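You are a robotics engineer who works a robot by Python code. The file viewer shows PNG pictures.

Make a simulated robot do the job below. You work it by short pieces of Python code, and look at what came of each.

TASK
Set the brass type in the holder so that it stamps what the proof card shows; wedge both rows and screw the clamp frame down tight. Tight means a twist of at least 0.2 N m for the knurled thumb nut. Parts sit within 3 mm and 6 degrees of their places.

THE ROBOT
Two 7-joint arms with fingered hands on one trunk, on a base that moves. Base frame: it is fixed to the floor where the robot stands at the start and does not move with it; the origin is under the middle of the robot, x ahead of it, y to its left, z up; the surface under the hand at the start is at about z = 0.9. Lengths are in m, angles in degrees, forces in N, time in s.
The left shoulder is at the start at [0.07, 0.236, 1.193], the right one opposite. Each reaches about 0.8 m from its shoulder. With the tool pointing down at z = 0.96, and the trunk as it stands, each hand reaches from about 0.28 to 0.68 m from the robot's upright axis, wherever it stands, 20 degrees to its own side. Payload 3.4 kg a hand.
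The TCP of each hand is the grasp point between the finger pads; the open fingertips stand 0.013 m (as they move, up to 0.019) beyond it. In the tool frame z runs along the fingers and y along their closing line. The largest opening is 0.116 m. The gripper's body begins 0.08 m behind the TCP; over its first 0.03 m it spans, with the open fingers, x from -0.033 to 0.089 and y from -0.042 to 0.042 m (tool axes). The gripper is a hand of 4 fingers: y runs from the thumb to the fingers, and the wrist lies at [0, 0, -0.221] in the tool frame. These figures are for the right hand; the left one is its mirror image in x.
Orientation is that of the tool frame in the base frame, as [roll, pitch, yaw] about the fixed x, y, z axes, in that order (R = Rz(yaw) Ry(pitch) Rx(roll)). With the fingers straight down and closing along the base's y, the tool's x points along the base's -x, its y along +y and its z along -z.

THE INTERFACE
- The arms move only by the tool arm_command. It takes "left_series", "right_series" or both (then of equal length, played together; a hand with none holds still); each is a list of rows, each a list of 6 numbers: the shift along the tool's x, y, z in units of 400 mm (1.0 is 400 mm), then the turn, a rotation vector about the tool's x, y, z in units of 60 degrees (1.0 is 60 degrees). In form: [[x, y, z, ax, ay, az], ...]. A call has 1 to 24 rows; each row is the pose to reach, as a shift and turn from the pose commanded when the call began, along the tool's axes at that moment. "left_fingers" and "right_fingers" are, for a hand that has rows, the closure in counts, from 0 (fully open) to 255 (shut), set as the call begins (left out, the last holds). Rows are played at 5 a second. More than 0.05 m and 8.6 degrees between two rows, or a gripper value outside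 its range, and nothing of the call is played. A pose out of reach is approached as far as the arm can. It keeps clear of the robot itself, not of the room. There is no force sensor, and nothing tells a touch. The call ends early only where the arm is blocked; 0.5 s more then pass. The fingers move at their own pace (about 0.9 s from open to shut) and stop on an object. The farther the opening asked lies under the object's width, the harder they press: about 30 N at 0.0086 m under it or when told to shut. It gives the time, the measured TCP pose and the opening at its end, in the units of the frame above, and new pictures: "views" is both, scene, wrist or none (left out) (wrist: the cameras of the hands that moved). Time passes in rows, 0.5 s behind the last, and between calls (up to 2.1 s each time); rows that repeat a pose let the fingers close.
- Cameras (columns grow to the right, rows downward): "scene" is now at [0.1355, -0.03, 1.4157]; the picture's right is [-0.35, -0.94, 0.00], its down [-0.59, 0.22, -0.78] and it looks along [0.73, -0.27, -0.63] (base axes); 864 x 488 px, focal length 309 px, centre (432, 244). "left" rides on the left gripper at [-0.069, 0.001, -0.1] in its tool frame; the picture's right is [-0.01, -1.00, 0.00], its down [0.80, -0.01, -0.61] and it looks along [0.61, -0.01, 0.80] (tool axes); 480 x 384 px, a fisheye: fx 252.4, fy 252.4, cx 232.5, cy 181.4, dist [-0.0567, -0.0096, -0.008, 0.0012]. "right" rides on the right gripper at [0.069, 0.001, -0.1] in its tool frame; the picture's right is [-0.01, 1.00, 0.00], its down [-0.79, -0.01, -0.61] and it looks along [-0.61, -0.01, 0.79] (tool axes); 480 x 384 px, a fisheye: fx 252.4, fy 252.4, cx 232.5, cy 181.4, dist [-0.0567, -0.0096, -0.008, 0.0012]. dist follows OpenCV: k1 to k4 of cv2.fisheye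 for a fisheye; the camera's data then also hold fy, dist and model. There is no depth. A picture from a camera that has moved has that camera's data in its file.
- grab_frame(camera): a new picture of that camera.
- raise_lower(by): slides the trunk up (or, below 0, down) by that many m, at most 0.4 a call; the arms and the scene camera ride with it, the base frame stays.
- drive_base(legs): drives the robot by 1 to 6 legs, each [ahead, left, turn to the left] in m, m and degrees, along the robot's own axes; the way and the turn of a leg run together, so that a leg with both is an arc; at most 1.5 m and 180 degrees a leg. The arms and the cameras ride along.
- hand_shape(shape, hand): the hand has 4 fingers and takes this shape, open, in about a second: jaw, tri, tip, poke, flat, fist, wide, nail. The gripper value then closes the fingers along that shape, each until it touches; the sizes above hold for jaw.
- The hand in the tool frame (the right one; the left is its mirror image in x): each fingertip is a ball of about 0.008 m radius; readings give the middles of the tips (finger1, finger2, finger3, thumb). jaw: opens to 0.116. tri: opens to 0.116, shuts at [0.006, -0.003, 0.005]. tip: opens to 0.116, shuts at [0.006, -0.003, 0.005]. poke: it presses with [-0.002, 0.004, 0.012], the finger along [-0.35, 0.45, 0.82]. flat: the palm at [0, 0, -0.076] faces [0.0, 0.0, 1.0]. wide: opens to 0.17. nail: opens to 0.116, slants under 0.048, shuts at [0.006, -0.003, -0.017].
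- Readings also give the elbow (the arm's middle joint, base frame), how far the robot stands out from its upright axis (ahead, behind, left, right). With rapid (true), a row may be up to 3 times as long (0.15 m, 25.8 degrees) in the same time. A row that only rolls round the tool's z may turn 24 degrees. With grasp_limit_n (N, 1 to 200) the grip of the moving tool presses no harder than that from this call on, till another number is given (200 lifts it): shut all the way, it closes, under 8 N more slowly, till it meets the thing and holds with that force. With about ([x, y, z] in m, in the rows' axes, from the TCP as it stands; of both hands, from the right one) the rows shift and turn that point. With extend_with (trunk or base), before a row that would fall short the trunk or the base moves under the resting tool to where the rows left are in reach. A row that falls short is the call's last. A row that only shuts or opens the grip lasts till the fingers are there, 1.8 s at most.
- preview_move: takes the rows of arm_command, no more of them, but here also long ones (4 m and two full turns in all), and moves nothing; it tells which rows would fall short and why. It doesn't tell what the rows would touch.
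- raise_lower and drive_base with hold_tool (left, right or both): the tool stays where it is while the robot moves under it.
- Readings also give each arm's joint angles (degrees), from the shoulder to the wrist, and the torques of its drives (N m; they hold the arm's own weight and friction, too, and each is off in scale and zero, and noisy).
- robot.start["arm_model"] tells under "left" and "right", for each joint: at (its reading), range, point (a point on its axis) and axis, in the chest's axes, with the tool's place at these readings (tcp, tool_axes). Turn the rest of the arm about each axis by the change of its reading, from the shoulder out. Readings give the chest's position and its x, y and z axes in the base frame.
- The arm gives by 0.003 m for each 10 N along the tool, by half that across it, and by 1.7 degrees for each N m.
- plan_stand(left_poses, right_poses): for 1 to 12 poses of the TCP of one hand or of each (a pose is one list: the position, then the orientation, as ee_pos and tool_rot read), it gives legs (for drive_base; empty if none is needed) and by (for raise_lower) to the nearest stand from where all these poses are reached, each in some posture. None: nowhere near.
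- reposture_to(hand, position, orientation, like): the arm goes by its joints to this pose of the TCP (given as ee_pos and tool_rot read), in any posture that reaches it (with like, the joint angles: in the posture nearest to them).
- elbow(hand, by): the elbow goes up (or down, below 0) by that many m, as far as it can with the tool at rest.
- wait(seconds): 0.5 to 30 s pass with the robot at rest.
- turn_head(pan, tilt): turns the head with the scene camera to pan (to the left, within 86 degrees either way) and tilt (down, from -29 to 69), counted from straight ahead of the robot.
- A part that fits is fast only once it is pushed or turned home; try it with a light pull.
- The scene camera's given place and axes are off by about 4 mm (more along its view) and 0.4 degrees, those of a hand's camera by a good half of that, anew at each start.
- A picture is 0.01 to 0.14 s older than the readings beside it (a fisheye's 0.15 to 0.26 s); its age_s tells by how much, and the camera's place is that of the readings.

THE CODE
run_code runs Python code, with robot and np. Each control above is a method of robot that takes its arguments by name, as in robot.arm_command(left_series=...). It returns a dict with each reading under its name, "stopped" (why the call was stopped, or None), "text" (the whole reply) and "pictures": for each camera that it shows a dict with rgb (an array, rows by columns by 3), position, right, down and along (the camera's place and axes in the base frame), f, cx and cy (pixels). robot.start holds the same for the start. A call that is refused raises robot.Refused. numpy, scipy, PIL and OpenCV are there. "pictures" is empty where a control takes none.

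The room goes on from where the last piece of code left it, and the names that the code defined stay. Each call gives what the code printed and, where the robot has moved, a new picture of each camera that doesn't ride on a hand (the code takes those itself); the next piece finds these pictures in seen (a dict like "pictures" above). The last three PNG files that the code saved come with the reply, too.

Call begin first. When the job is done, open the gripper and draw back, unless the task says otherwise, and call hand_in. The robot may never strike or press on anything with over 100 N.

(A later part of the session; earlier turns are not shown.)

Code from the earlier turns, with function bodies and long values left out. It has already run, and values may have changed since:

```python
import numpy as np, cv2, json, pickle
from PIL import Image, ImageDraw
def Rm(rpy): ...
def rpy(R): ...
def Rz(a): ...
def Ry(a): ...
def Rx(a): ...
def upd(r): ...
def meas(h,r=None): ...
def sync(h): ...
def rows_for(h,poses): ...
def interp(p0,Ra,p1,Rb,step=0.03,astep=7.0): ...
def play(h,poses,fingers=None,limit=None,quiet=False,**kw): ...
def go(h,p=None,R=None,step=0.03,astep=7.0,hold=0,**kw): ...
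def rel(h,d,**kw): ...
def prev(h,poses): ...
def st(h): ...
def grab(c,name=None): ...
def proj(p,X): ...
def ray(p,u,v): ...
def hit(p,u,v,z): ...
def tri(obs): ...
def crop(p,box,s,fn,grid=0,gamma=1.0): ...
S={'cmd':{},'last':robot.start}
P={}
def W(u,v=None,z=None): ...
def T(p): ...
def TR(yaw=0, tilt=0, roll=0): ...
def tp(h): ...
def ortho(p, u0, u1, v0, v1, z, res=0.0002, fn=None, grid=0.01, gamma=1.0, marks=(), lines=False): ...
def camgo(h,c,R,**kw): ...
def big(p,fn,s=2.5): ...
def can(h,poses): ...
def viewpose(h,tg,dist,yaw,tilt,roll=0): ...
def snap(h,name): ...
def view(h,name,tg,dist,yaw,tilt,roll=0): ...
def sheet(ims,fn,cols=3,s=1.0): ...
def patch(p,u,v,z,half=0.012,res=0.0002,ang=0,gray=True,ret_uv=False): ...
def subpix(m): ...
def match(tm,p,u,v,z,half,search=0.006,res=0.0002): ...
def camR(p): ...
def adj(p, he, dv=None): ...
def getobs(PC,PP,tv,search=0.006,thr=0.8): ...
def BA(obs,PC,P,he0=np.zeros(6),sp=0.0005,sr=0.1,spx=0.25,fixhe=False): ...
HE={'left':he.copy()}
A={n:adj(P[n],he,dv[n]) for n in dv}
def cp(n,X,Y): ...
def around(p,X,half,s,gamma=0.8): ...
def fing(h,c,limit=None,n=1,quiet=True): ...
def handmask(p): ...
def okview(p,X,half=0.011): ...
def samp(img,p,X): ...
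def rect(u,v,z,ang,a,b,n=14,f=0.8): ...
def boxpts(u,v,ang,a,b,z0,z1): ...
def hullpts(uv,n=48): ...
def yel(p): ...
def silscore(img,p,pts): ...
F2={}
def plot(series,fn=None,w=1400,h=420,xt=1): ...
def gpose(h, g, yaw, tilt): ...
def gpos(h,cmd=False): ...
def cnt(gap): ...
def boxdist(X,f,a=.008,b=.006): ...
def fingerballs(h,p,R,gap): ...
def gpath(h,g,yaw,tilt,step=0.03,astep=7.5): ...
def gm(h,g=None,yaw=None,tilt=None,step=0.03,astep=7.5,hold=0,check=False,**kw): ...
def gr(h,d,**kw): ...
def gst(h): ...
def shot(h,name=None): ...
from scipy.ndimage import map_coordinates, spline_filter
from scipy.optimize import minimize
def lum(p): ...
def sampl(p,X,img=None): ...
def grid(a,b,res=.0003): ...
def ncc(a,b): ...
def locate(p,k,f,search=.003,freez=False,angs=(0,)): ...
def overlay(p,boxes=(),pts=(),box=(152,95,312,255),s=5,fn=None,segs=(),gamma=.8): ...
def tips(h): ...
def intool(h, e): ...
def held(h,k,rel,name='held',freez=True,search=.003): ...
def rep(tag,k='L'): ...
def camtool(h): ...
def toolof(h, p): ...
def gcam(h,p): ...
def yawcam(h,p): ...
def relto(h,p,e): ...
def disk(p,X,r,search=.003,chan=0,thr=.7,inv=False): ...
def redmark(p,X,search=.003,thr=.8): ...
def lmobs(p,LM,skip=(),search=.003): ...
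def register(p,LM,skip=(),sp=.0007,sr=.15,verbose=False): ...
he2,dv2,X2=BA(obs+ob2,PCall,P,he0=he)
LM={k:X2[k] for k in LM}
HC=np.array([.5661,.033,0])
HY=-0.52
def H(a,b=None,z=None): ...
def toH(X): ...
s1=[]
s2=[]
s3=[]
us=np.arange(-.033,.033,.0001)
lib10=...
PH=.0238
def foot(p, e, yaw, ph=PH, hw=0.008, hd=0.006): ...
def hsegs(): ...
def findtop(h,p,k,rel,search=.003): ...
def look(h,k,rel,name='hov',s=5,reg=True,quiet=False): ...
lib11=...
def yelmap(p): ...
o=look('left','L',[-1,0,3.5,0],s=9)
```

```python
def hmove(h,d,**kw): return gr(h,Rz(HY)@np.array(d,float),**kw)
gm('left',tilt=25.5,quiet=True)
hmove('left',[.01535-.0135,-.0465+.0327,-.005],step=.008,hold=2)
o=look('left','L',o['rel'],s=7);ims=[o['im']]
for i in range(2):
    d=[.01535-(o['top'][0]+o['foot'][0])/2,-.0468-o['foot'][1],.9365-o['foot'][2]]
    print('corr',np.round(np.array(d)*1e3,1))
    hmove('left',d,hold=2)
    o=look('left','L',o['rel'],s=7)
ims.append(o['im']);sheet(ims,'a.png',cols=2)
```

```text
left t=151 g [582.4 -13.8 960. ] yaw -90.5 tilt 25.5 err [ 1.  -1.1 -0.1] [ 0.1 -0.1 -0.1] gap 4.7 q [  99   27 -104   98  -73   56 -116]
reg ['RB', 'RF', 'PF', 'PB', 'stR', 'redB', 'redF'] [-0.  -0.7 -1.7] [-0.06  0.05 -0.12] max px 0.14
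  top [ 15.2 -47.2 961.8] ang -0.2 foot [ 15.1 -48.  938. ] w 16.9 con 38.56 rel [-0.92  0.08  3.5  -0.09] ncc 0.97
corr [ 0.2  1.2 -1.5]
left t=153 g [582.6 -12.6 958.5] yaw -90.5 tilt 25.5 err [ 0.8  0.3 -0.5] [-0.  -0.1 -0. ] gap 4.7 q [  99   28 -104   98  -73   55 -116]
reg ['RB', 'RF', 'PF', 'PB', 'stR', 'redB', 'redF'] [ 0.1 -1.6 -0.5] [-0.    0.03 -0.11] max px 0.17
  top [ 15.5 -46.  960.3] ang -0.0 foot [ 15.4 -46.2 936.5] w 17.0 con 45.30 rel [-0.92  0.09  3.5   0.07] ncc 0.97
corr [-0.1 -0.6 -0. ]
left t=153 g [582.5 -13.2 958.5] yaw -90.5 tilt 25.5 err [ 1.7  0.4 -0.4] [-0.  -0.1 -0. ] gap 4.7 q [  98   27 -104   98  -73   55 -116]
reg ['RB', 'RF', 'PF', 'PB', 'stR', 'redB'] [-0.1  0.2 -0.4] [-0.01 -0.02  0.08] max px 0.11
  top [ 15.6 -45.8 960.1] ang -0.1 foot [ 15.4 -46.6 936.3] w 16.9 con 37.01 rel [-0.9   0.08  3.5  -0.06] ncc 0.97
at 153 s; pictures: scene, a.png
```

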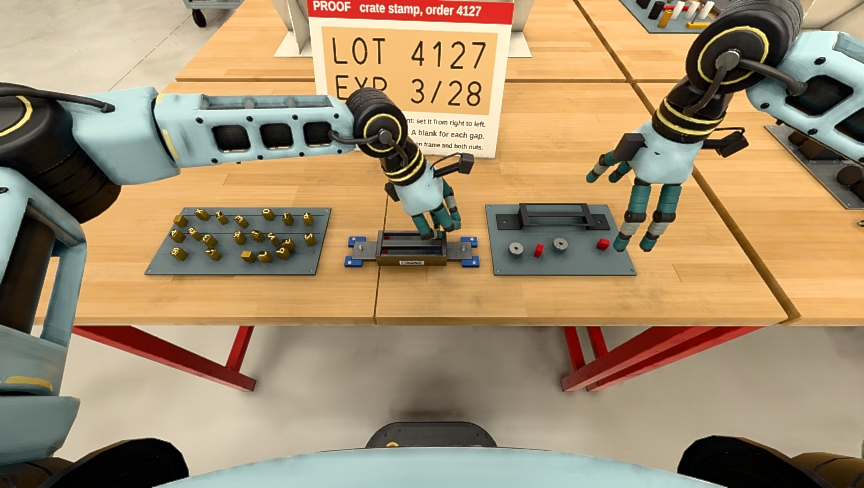

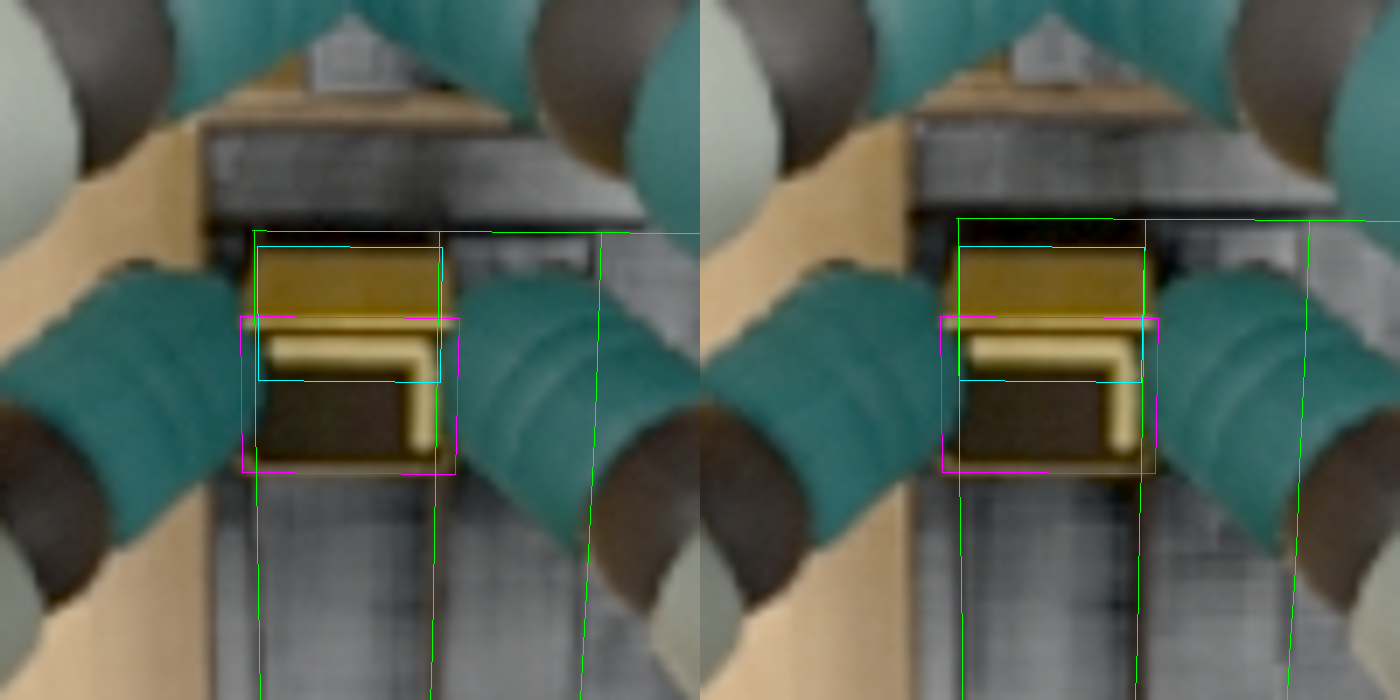

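```python
hmove('left',[-.0001,0,-.007],step=.003,hold=1)
o=look('left','L',o['rel'],s=6);ims=[o['im']]
assert abs(o['rel'][0]+.9)<.6 and abs(o['rel'][1]-.08)<.5
hmove('left',[0,0,.9228-o['foot'][2]],step=.003,hold=1)
o=look('left','L',o['rel'],s=6);ims.append(o['im'])
hmove('left',[0,-.0485-o['top'][1],0],step=.001,hold=2)
o=look('left','L',o['rel'],s=6);ims.append(o['im'])
hmove('left',[0,-.001,0],step=.001,hold=2)
o=look('left','L',o['rel'],s=6);ims.append(o['im'])
sheet(ims,'a.png',cols=2)
```

```text
left t=154 g [582.4 -13.2 951.5] yaw -90.5 tilt 25.5 err [ 0.8 -0.2 -0.7] [-0.  -0.1 -0. ] gap 4.7 q [  98   27 -105   98  -73   55 -116]
reg ['RB', 'RF', 'PF', 'PB', 'stR'] [-0.7  0.3 -0.2] [ 0.06  0.1  -0.09] max px 0.13
  top [ 15.5 -45.8 954.6] ang -0.2 foot [ 15.2 -45.9 930.8] w 17.4 con 35.31 rel [-0.9   0.1   3.5  -0.02] ncc 0.97
left t=155 g [582.4 -13.2 943.4] yaw -90.5 tilt 25.5 err [-0.3  0.5  2.7] [-0.  -0.  -0.1] gap 4.7 q [  97   27 -105   97  -74   54 -116]
reg ['RB', 'RF', 'PF', 'PB', 'stR'] [-0.8 -0.3  0.7] [-0.08  0.1   0.  ] max px 0.08
  top [ 15.2 -45.8 947.7] ang -0.3 foot [ 15.6 -45.9 923.9] w 18.1 con 23.68 rel [-0.92  0.09  3.5  -0.18] ncc 0.97
left t=156 g [582.4 -15.9 943.4] yaw -90.5 tilt 25.5 err [-0.3  2.2  0.7] [ 0.1 -0.  -0. ] gap 4.8 q [  97   27 -105   97  -74   54 -116]
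reg ['RB', 'RF', 'PF', 'PB', 'stR'] [ 0.4 -0.6 -0.7] [-0.11 -0.08 -0.07] max px 0.31
  top [ 15.2 -46.8 946.4] ang -0.3 foot [ 15.1 -46.6 922.6] w 16.9 con 23.06 rel [-0.93  0.51  3.5  -0.2 ] ncc 0.98
left t=157 g [582.4 -16.9 943.4] yaw -90.5 tilt 25.5 err [0.3 0.9 0.4] [-0.  -0.  -0.1] gap 4.7 q [  97   27 -105   97  -74   54 -116]
reg ['RB', 'RF', 'PF', 'PB', 'stR'] [-0.9 -0.6 -1. ] [-0.01  0.1  -0.01] max px 0.06
  top [ 15.4 -48.4 946.8] ang -0.5 foot [ 15.3 -47.6 923. ] w 17.7 con 29.17 rel [-0.91  0.52  3.5  -0.35] ncc 0.98
at 157 s; pictures: scene, a.png
```

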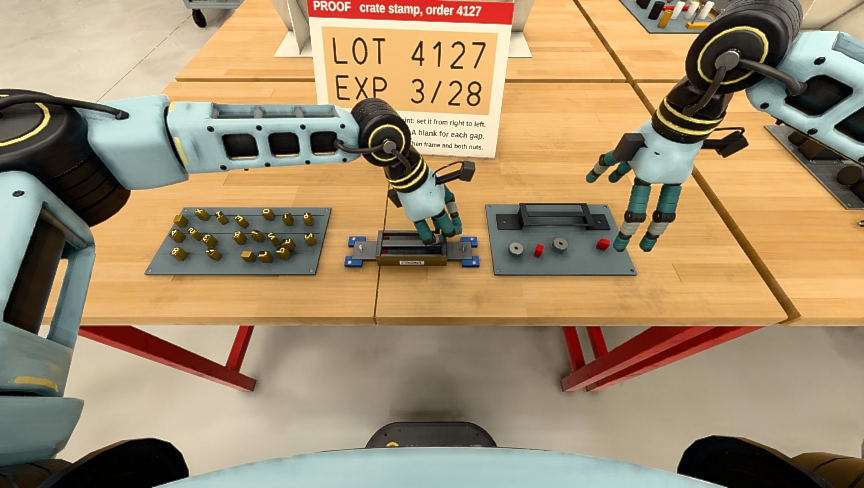

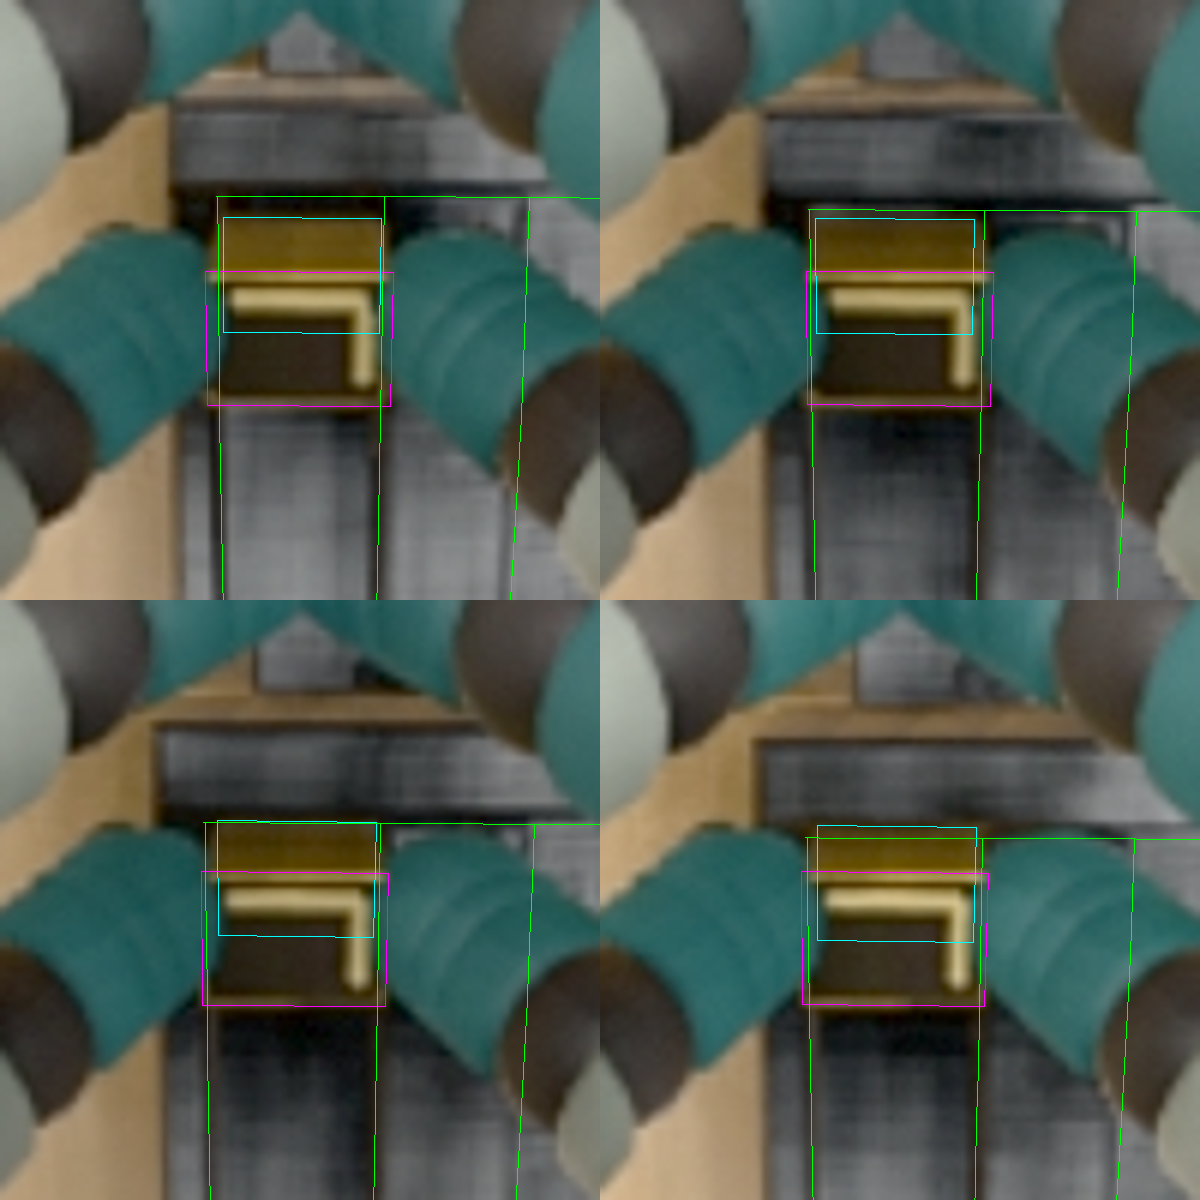

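```python
hmove('left',[0,-.0006,-.001],step=.001,hold=2)
o=look('left','L',o['rel'],s=6);ims=[o['im']]
fing('left',cnt(.020),n=4,quiet=False)
p=register(shot('left','rel'),LM,verbose=True)
ZS=.945
e,sc=locate(p,'L',np.r_[H(.01535,-.0485,ZS),HY]);print(toH(e[:3])*1e3,e[3]-HY,sc)
ims.append(overlay(p,[boxpts(e[0],e[1],e[3],.008,.006,e[2]-PH,e[2])],segs=hsegs(),box=(182,140,282,240),s=6,gamma=.65))
gr('left',[0,0,.025],step=.008,hold=1)
p=register(shot('left','rel2'),LM,verbose=True)
e,sc=locate(p,'L',np.r_[H(.01535,-.0485,ZS),HY]);print(toH(e[:3])*1e3,e[3]-HY,sc)
ims.append(overlay(p,[boxpts(e[0],e[1],e[3],.008,.006,e[2]-PH,e[2])],segs=hsegs(),box=(182,140,282,240),s=6,gamma=.65))
gm('left',H(.0155,.03,.985),hold=2)
p=register(shot('left','rel3'),LM,verbose=True)
e3,sc=locate(p,'L',np.r_[H(.01535,-.0485,ZS),HY]);print(toH(e3[:3])*1e3,e3[3]-HY,sc)
Xt,res=tri([(p,*proj(p,W(e3[:3]))[0]),(register(A['rel2'],LM),*proj(register(A['rel2'],LM),W(e[:3]))[0])]);print(toH(T(Xt))*1e3,res)
ims.append(overlay(p,[],segs=hsegs(),box=(182,40,282,140),s=6,gamma=.65))
sheet(ims,'a.png',cols=2)
```

```text
left t=158 g [582.4 -17.5 942.4] yaw -90.5 tilt 25.5 err [0.3 1.5 1.3] [ 0.1 -0.  -0. ] gap 4.8 q [  97   26 -105   97  -74   54 -116]
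reg ['RB', 'RF', 'PF', 'PB', 'stR'] [-1.  -0.8 -0.9] [ 0.03  0.06 -0.04] max px 0.27
  top [ 15.4 -48.7 946.9] ang -0.4 foot [ 15.2 -47.1 923.1] w 18.4 con 28.05 rel [-0.92  0.58  3.5  -0.26] ncc 0.98
211 0.0201 [[-18.8, 18.0, 4.1], [18.7, 18.8, 5.1], [18.8, -17.5, 5.1], [-18.9, -18.4, 5.0]]
reg ['RB', 'RF', 'PF', 'PB', 'stR'] [-0.4 -1.2 -0.6] [-0.04  0.05  0.07] max px 0.20
[ 15.7131 -49.0888 945.    ] 0.1708690830353196 0.9840427656456948
left t=161 g [582.4 -17.5 967.4] yaw -90.5 tilt 25.5 err [ 1.   0.2 -0.3] [-0.  -0.1 -0.1] gap 20.6 q [  99   27 -103   97  -72   57 -116]
reg ['RB', 'RF', 'PF', 'PB', 'stR', 'redB', 'redF'] [ 0.4 -0.2 -1.3] [0.04 0.01 0.07] max px 0.19
[ 15.4621 -49.225  945.    ] 1.008700938519579 0.981196050384325
left t=162 g [581.9  62.9 985. ] yaw -90.5 tilt 25.5 err [-0.5  0.8 -0.3] [-0.1 -0.1 -0. ] gap 20.6 q [ 100   42 -102  105  -71   60 -123]
reg ['RB', 'RF', 'LB', 'LF', 'stR', 'stL', 'redB'] [0.6 0.1 0.9] [-0.07 -0.06 -0.02] max px 0.29
[ 15.5148 -48.6806 945.    ] 0.3866327801128967 0.9793679121508154
[ 15.4968 -48.97   943.9168] [array([ 0., -0.]), array([-0.,  0.])]
at 162 s; pictures: scene, a.png
```

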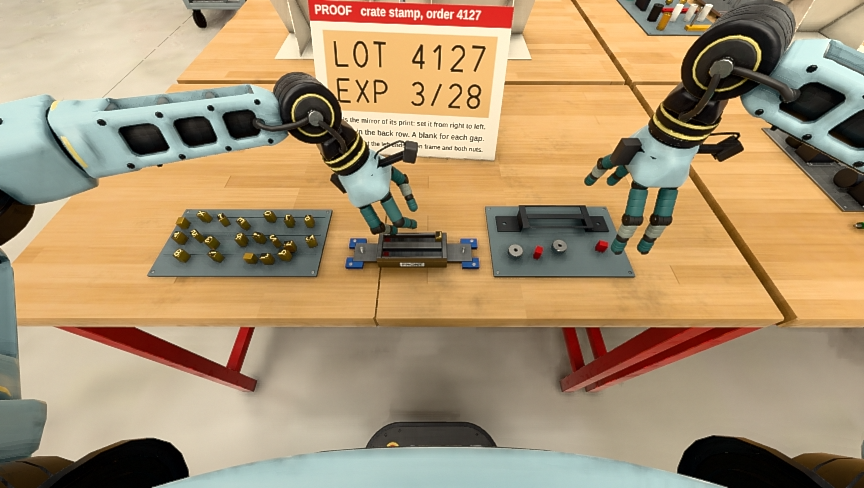

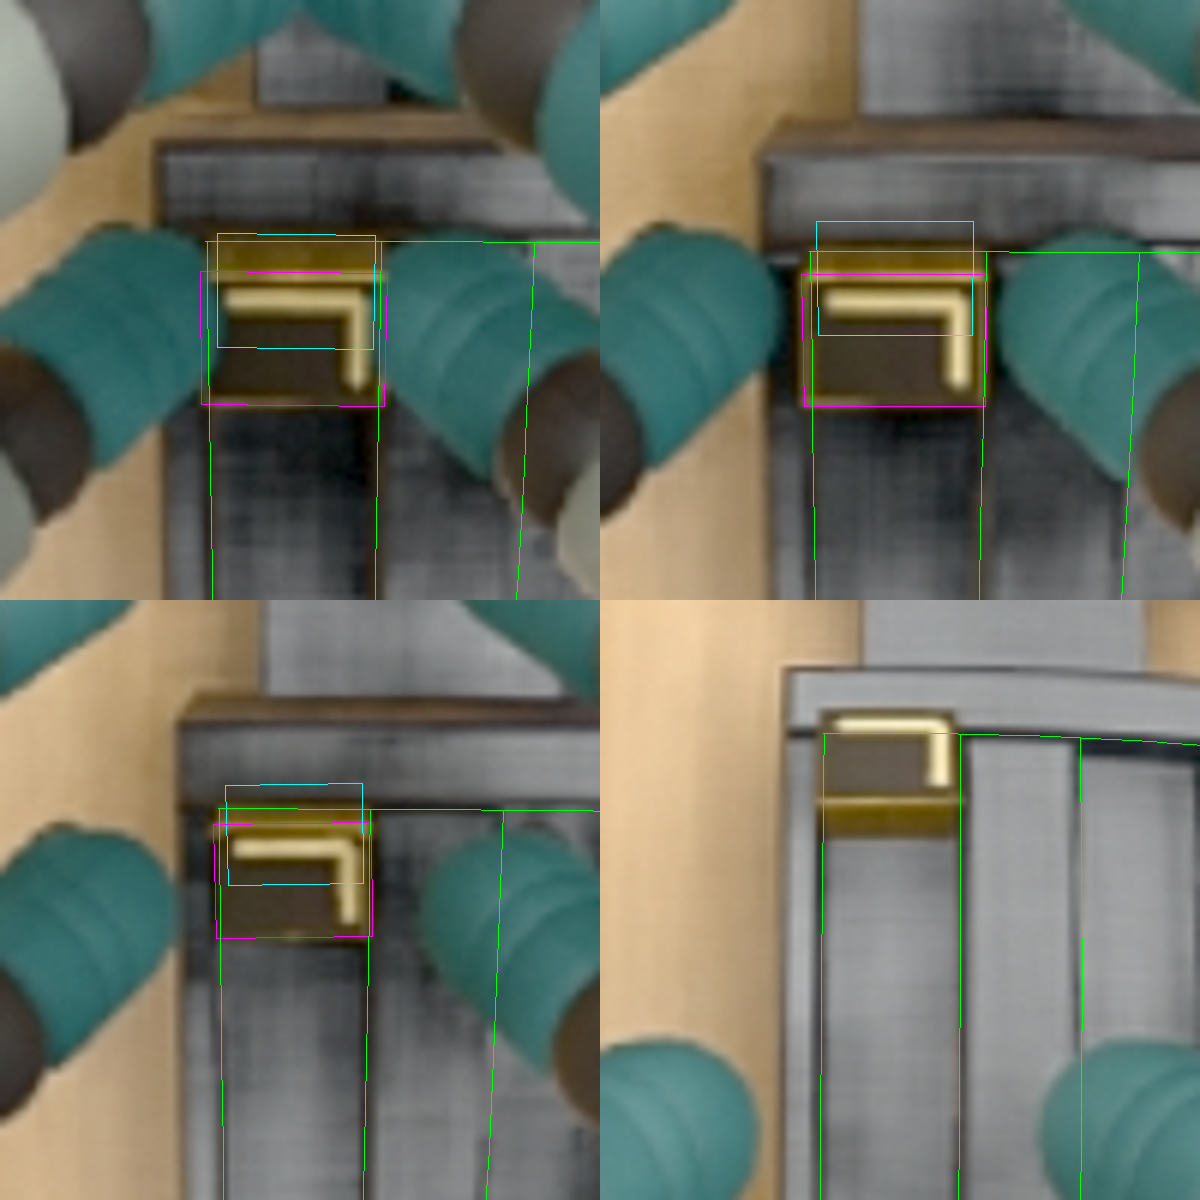

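```python
lib12=r'''
ZS=.9441;ZT=.985
ROWA={0:.01535,1:-.01565}
def pbox(e,ph=PH): return boxpts(e[0],e[1],e[3],.008,.006,e[2]-ph,e[2])
def travel(h,g,yaw,tilt,zt=ZT,**kw):
    g0,y0,t0=S['g'][h]
    if g0[2]<zt-1e-4: gm(h,[g0[0],g0[1],zt],step=.012,quiet=True,**kw);kw={}
    gm(h,[g[0],g[1],zt],yaw,tilt,check=True,quiet=True,**kw)
    if g[2]<zt-1e-4: gm(h,g,step=.014,hold=2,quiet=True,check=True)
def pick(k,yaw=None,tilt=28,gap=.021,depth=.004,h='left',limit=6,narrow=False,lean=-.0006,lift=.03):
    f=F2[k].copy()
    if yaw is None: yaw=f[3]-90
    travel(h,[f[0],f[1],f[2]+.016],yaw,tilt,fingers=cnt(gap))
    p=shot(h,'pre');e,sc=locate(p,k,f);g=gcam(h,p)
    print(k,'hover: piece off',np.round((e-f)*[1e3,1e3,1e3,1],1),'ncc %.2f'%sc)
    assert sc>.85
    d=Rz(yaw)@[1,0,0]
    dz=f[2]-depth-g[2]
    gr(h,[e[0]-lean*d[0]-g[0],e[1]-lean*d[1]-g[1],0],quiet=True)
    gr(h,[0,0,dz],step=.006,hold=2,quiet=True)
    for i in range(3):
        p=shot(h,'pre2');e,sc=locate(p,k,f);g=gcam(h,p);rl=relto(h,p,e)
        c=np.array([e[0]-lean*d[0]-g[0],e[1]-lean*d[1]-g[1],0])
        if narrow: rl[3]=(rl[3]+180)%180-90
        print('  low rel',rl,'ncc %.2f'%sc)
        assert sc>.85
        if abs(rl[1])<.35 and abs(rl[0]-lean*1e3)<.6: break
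        if i<2: gr(h,c,hold=2,quiet=True)
    i1=overlay(p,[pbox(e)],box=(182,140,282,240),s=4.5,gamma=.65)
    fing(h,255,limit=limit,n=5)
    p=shot(h,'g');e,sc=locate(p,k,f);rl=relto(h,p,e);rl[2]=depth*1e3
    print('  shut rel',rl,'ncc %.2f'%sc,'tips y',np.round(np.array(S['last'][h+'_fingertips'])[:,1]*1e3,1))
    gr(h,[0,0,.006],step=.003,quiet=True)
    gr(h,[0,0,lift-.006],step=.01,hold=1,quiet=True)
    if narrow:
        p=shot(h,'held');e,sc=findtop(h,p,k,rl+[0,0,0,0]);print('  lifted rel',relto(h,p,e),'ncc %.2f'%sc)
        o=dict(rel=relto(h,p,e),sc=sc,im=overlay(p,[pbox(e)],box=(182,140,282,240),s=4.5,gamma=.65),dl=0,ds=0)
    else:
        o=look(h,k,rl,name='held',reg=False,s=4.5,quiet=True)
        print('  lifted rel',o['rel'],'foot dl %.1f ds %.1f con %.0f ncc %.2f'%(o['dl']*1e3,o['ds']*1e3,o['con'],o['sc']))
    assert o['sc']>.85
    S['ims']=[i1,o['im']];S['held']=(k,o)
    return o
def approach(k,row,b,h='left',side=.0015):
    # bring the held piece over the channel; b is where its middle is to end
    o=S['held'][1];rl=o['rel'];a=ROWA[row];ph=PH-.0033*(k[0]=='b')
    tilt=S['g'][h][2]-np.clip(np.degrees((o['dl']+.0003-.0003)/ph),-4,4)
    yaw=-90+HY-rl[3]
    g=H(a+.0012,b+.004,.9365+ph-rl[2]/1e3+.004)-Rz(yaw)@[rl[0]/1e3,rl[1]/1e3,0]
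    travel(h,g,yaw,tilt,zt=.99)
    for i in range(4):
        o=look(h,k,rl,s=4.5,quiet=True);rl=o['rel']
        ea=a-(o['top'][0]*2+o['foot'][0])/3
        d=[ea,b+side-o['top'][1],.9365-o['foot'][2]]
        print('  over: top',np.round(o['top']*1e3,1),'foot',np.round(o['foot']*1e3,1),'ang %.1f ncc %.2f'%(o['ang'],o['sc']),'rel',rl,len(o['p'].get('reg',[[]])[0]))
        assert o['sc']>.85 and abs(d[0])<.006
        if abs(d[0])<.00035 and abs(d[1])<.0008 and abs(d[2])<.0015 and abs(o['ang'])<.8: break
        gm(h,S['g'][h][0]+Rz(HY)@d,S['g'][h][1]-(o['ang'] if abs(o['ang'])>.6 else 0),step=.004,hold=2,quiet=True)
    S['ims'].append(o['im']);S['held']=(k,o)
    return o
def insert(k,row,b,zfoot=.9222,h='left',over=.0004):
    o=S['held'][1];r0=o['rel'].copy()
    def chk(tag):
        o=look(h,k,r0,s=4.5,quiet=True)
        print('  '+tag,'top',np.round(o['top']*1e3,1),'ang %.1f ncc %.2f'%(o['ang'],o['sc']),'rel',o['rel'])
        S['held']=(k,o);return o
    z0=o['foot'][2];z1=max(zfoot,.929)
    hmove(h,[0,0,z1-z0],step=.003,hold=1,quiet=True);o=chk('in  ')
    if np.abs(o['rel'][:2]-r0[:2]).max()>.8 or o['sc']<.85:
        S['ims'].append(o['im']);raise RuntimeError('piece shifted in the fingers')
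    if z1>zfoot+1e-4: hmove(h,[0,0,zfoot-z1],step=.003,quiet=True)
    hmove(h,[0,b-over-o['top'][1]-.0005,0],step=.001,hold=2,quiet=True);o=chk('side')
    for i in range(2):
        if o['top'][1]>b+.0002 and o['rel'][0]>r0[0]-.3:
            hmove(h,[0,b-over-o['top'][1],0],step=.001,hold=2,quiet=True);o=chk('side')
    S['ims'].append(o['im'])
    return o
def release(k,row,b,h='left',gap=.020,shift=0):
    g=S['g'][h][0]+Rz(HY)@[shift,0,0]
    gm(h,g,fingers=cnt(gap),hold=3,quiet=True)
    gr(h,[0,0,.008],step=.004,quiet=True)
    gr(h,[0,0,.017],step=.01,hold=2,quiet=True)
    p=register(shot(h,'rel'),LM)
    e,sc=locate(p,k,np.r_[H(ROWA[row],b,ZS-.0033*(k[0]=='b')),HY])
    t=toH(e[:3]);print('  set',k,np.round(t*1e3,1),'ang %.1f ncc %.2f'%(e[3]-HY,sc))
    S['ims'].append(overlay(p,[pbox(e)],segs=hsegs(),box=(182,125,282,225),s=4.5,gamma=.65))
    sheet(S['ims'],'a.png',cols=3)
    SET[(row,k)]=t;S['held']=None
    return t
'''
open('lib12.py','w').write(lib12);exec(lib12)
SET={(0,'L'):np.array([.0155,-.049,.944])}
o=pick('O');sheet(S['ims'],'a.png',cols=3)
```

```text
O hover: piece off [-0.8  0.2  0.   0.6] ncc 0.97
  low rel [-0.55  0.08  3.45 -0.78] ncc 0.97
  shut rel [-1.55 -0.95  4.    0.18] ncc 0.96 tips y [  8.3  13.5 -14.7  -4.3]
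  lifted rel [-1.26 -0.94  4.    0.03] foot dl -0.0 ds 0.0 con 51 ncc 0.96
at 173 s; pictures: scene, a.png
```

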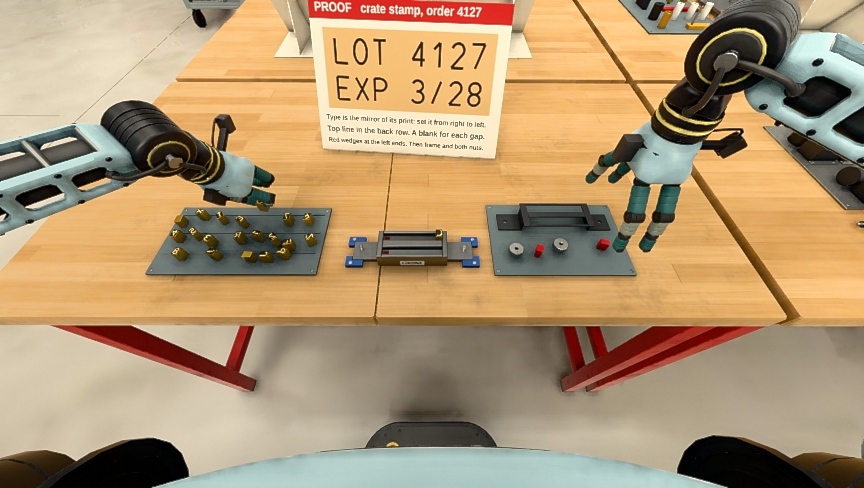

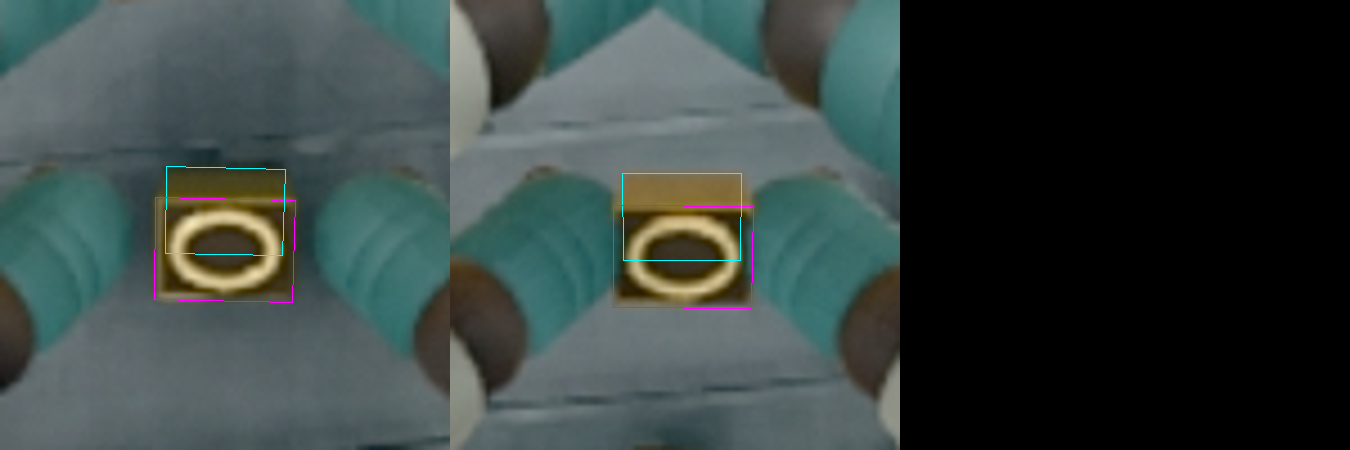

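```python
approach('O',0,-.037)
insert('O',0,-.037)
sheet(S['ims'],'a.png',cols=3)
```

```text
over: top [ 15.1 -35.3 962.9] foot [ 15.1 -35.6 939.1] ang -0.4 ncc 0.95 rel [-1.2  -0.88  4.   -0.43] 7
  over: top [ 15.2 -34.5 960.5] foot [ 15.5 -36.6 936.7] ang -0.4 ncc 0.94 rel [-1.21 -0.9   4.   -0.46] 6
  over: top [ 15.3 -35.1 959.8] foot [ 15.5 -36.2 936. ] ang -0.3 ncc 0.95 rel [-1.21 -0.92  4.   -0.33] 6
  in   top [ 14.9 -35.2 954.1] ang 0.0 ncc 0.96 rel [-1.24 -0.78  4.    0.01]
  side top [ 15.5 -36.6 947.1] ang -0.6 ncc 0.96 rel [-1.33 -0.57  4.   -0.66]
  side top [ 15.4 -37.2 947.1] ang 0.3 ncc 0.95 rel [-1.31 -0.65  4.    0.31]
at 184 s; pictures: scene, a.png
```

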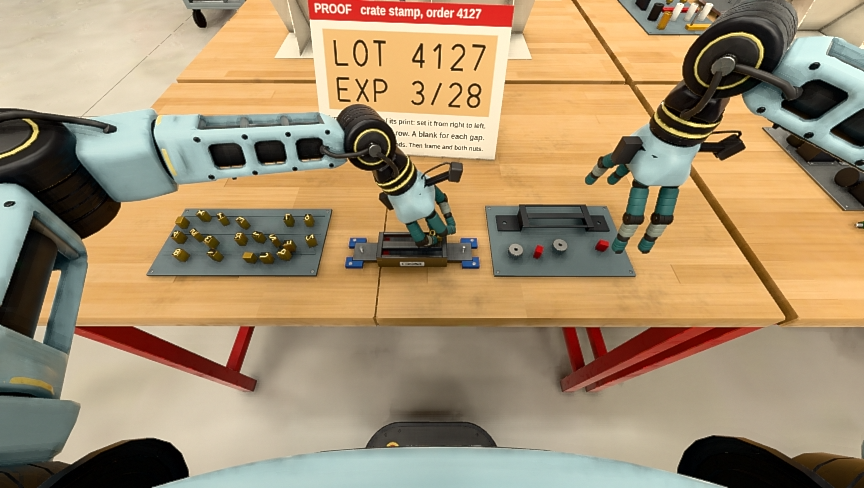

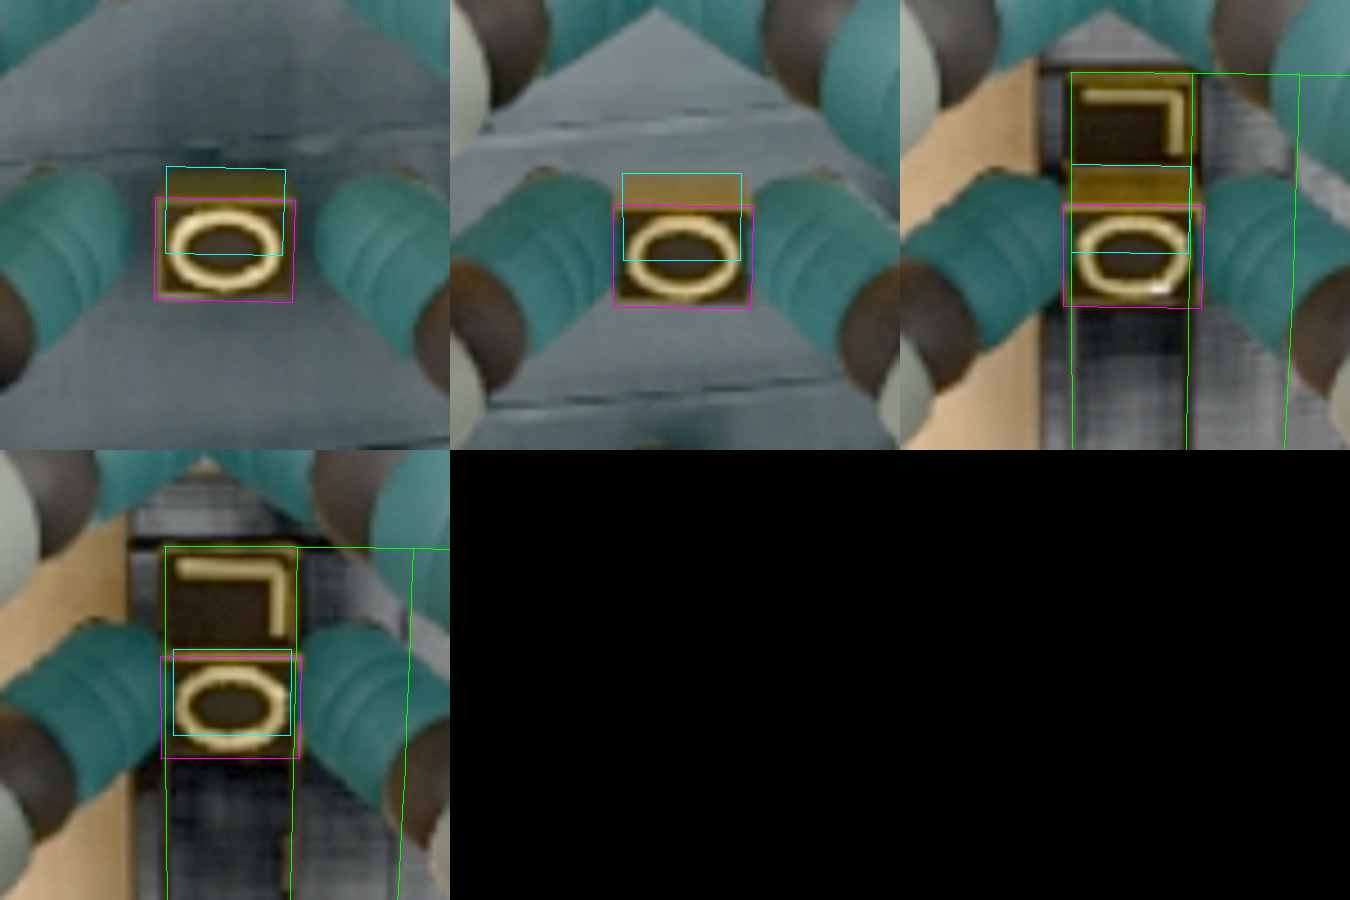

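```python
t=release('O',0,-.037);Image.open('a.png').save('b.png')
assert abs(t[1]+.037)<.001
b=t[1]+.012
pick('T');approach('T',0,b);insert('T',0,b);release('T',0,b)
```

```text
set O [ 15.5 -36.5 944.1] ang 1.5 ncc 0.98
T hover: piece off [-1.1  0.8  0.   0.3] ncc 0.99
  low rel [-0.29  0.68  4.5   0.51] ncc 0.99
  low rel [-0.56 -0.09  5.12  0.46] ncc 0.98
  shut rel [-1.12  0.24  4.    0.15] ncc 0.99 tips y [  4.4  13.9 -13.2  -6.1]
  lifted rel [-1.43  0.31  4.    0.2 ] foot dl -0.1 ds -0.1 con 41 ncc 0.99
  over: top [ 15.1 -21.7 963.3] foot [ 15.1 -22.2 939.5] ang 0.4 ncc 0.96 rel [-1.39  0.32  4.    0.52] 7
  over: top [ 15.1 -22.6 960. ] foot [ 15.1 -23.  936.2] ang 0.1 ncc 0.96 rel [-1.34  0.42  4.    0.2 ] 7
  in   top [ 15.2 -22.9 953.8] ang 0.4 ncc 0.96 rel [-1.35  0.4   4.    0.55]
  side top [ 15.5 -23.7 946.9] ang 0.0 ncc 0.96 rel [-1.38  0.81  4.    0.07]
  side top [ 15.8 -24.8 947. ] ang -0.3 ncc 0.95 rel [-1.51  0.77  4.   -0.22]
  set T [ 15.9 -24.6 944.1] ang 0.5 ncc 0.99
at 216 s; pictures: scene, b.png, a.png
```

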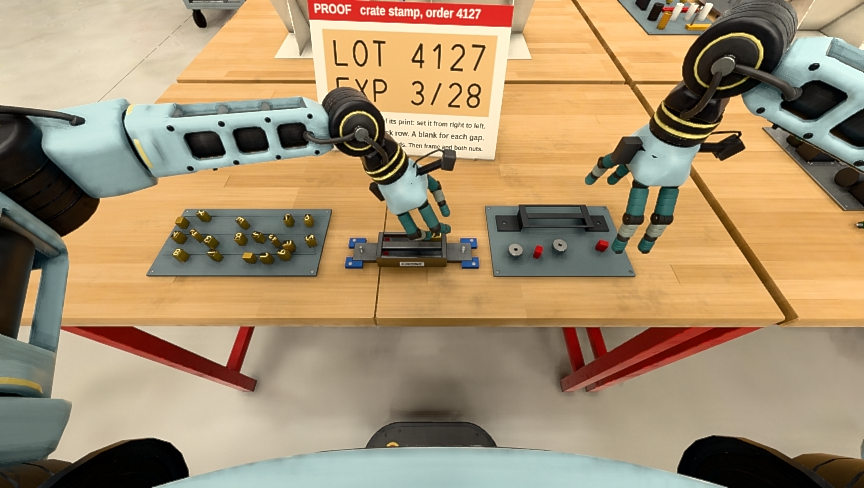

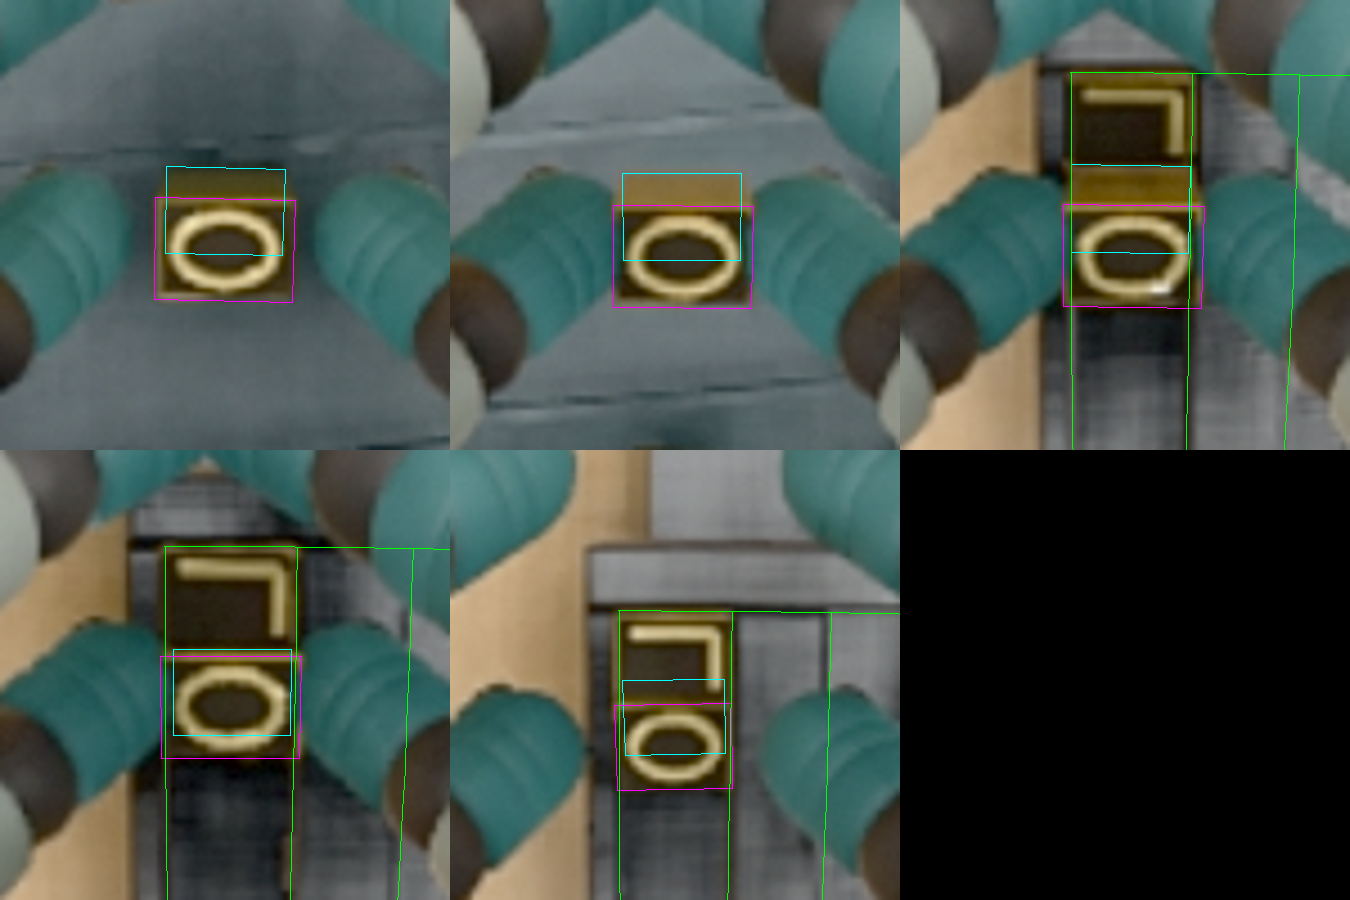

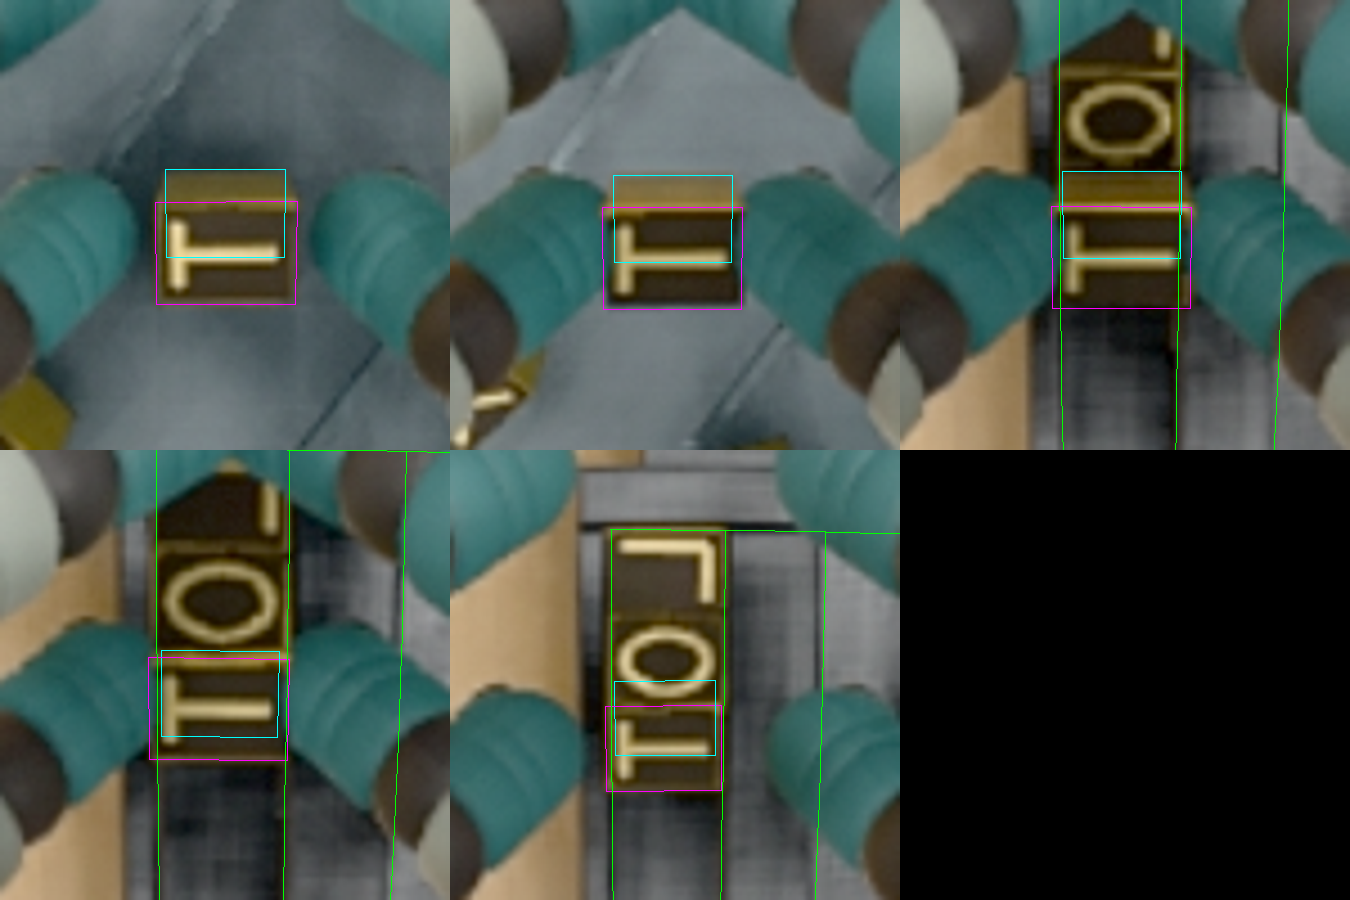

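```python
lib13=r'''
_locate=locate
def locate_blank(p,f,search=.003):
    Ym=spline_filter(yelmap(p));f=np.array(f,float)
    o=T(p['position'])
    def parts(x):
        c=np.array([f[0]+x[0]/1e3,f[1]+x[1]/1e3,f[2]]);R=Rz(f[3]+x[2]*5);out=[]
        for n,t,hn,ht in (([1,0,0],[0,1,0],.008,.0056),([-1,0,0],[0,1,0],.008,.0056),([0,1,0],[1,0,0],.006,.0065),([0,-1,0],[1,0,0],.006,.0065)):
            n=R@n;t=R@t;E=c+n*(hn-.00025)+np.linspace(-ht,ht,15)[:,None]*t
            out.append(np.mean(sampl(p,E-n*.0006,Ym)-sampl(p,E+n*.0006,Ym)))
        return np.array(out),c
    s=np.arange(-search*1e3,search*1e3+.01,.75)
    sc=lambda x:-np.sqrt(np.maximum(parts(x)[0],0)+2).sum()
    best=min(([a,b,0] for a in s for b in s),key=sc)
    r=minimize(sc,best,method='Nelder-Mead',options=dict(initial_simplex=np.vstack([np.zeros(3),np.eye(3)*.3])+best,xatol=.01,fatol=1e-4))
    pr,c=parts(r.x);S['parts']=pr
    return np.array([*c,f[3]+r.x[2]*5]),(.9 if np.sort(pr)[1]>12 else .5)
def locate(p,k,f,search=.003,**kw):
    return locate_blank(p,f,search) if k[0]=='b' else _locate(p,k,f,search,**kw)
'''
open('lib13.py','w').write(lib13);exec(lib13)
F2['b2'][2]=.9248;F2['b1'][2]=.9248
F2['b2'][3]=183.;f=F2['b2']
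travel('left',[f[0],f[1],f[2]+.018],93,28,fingers=cnt(.021));gst('left')
p=shot('left','pre');e,sc=locate(p,'b2',f);print((e-f)*[1e3,1e3,1e3,1],sc,S['parts'])
overlay(p,[pbox(e,.0205)],fn='a.png')
```

```text
Traceback (most recent call last):
  File "code43", line 25, in <module>
    travel('left',[f[0],f[1],f[2]+.018],93,28,fingers=cnt(.021));gst('left')
    ~~~~~~^^^^^^^^^^^^^^^^^^^^^^^^^^^^^^^^^^^^^^^^^^^^^^^^^^^^^^
RuntimeError: out of reach: left hand would fall short: row 13 (row 13: joint 7 at its end (1 is at the shoulder); short by 0.023 m and 199.0 degrees; another posture of the arm reaches the last pose; with extend_with the robot looks for a place from which the rows are in reach)
left fingertips at the last pose, as now bent (base frame): [[0.787, 0.189, 1.003], [0.774, 0.159, 0.985], [0.807, 0.143, 0.985], [0.821, 0.174, 1.003]]
at 217 s; pictures: scene
```

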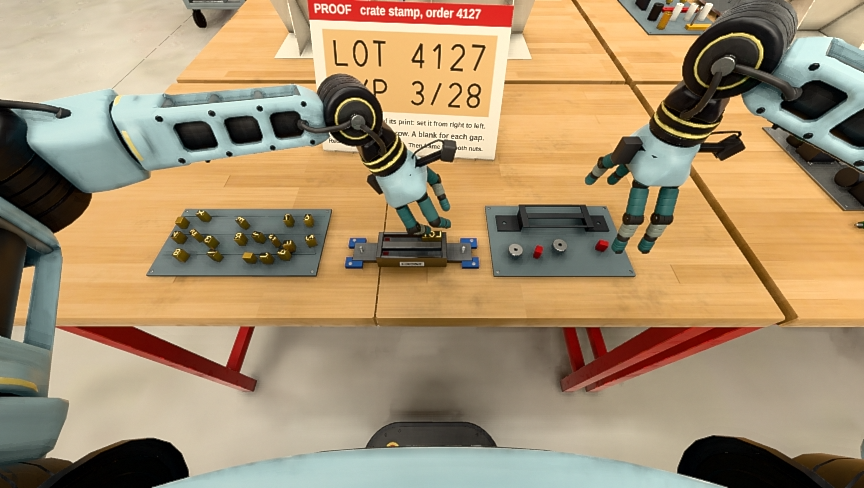

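```python
lib14=r'''
def travel(h,g,yaw,tilt,zt=ZT,**kw):
    g0,y0,t0=S['g'][h]
    if g0[2]<zt-1e-4: gm(h,[g0[0],g0[1],zt],step=.012,quiet=True,**kw);kw={}
    g0=S['g'][h][0];g1=np.array([g[0],g[1],zt]);n=int(abs(yaw-y0)//140)+1
    for i in range(1,n+1):
        gm(h,g0+(g1-g0)*i/n,y0+(yaw-y0)*i/n,t0+(tilt-t0)*i/n,check=True,quiet=True,**kw);kw={}
    if g[2]<zt-1e-4: gm(h,g,step=.014,hold=2,quiet=True,check=True)
'''
open('lib14.py','w').write(lib14);exec(lib14)
travel('left',[f[0],f[1],f[2]+.018],93,28,fingers=cnt(.021));gst('left')
p=shot('left','pre');e,sc=locate(p,'b2',f);print((e-f)*[1e3,1e3,1e3,1],sc,S['parts'])
overlay(p,[pbox(e,.0205)],fn='a.png')
```

```text
left t=226 g [633.8 495.2 942.8] yaw 93.0 tilt 28.0 err [-0.   0.3  0.9] [-0.   0.2 -0.3] gap 20.2 q [ 103   62 -117   81 -107   86   23]
[-0.6149 -1.3238  0.      0.3225] 0.9 [58.8339 68.401  61.5286 54.7105]
at 226 s; pictures: scene, a.png
```

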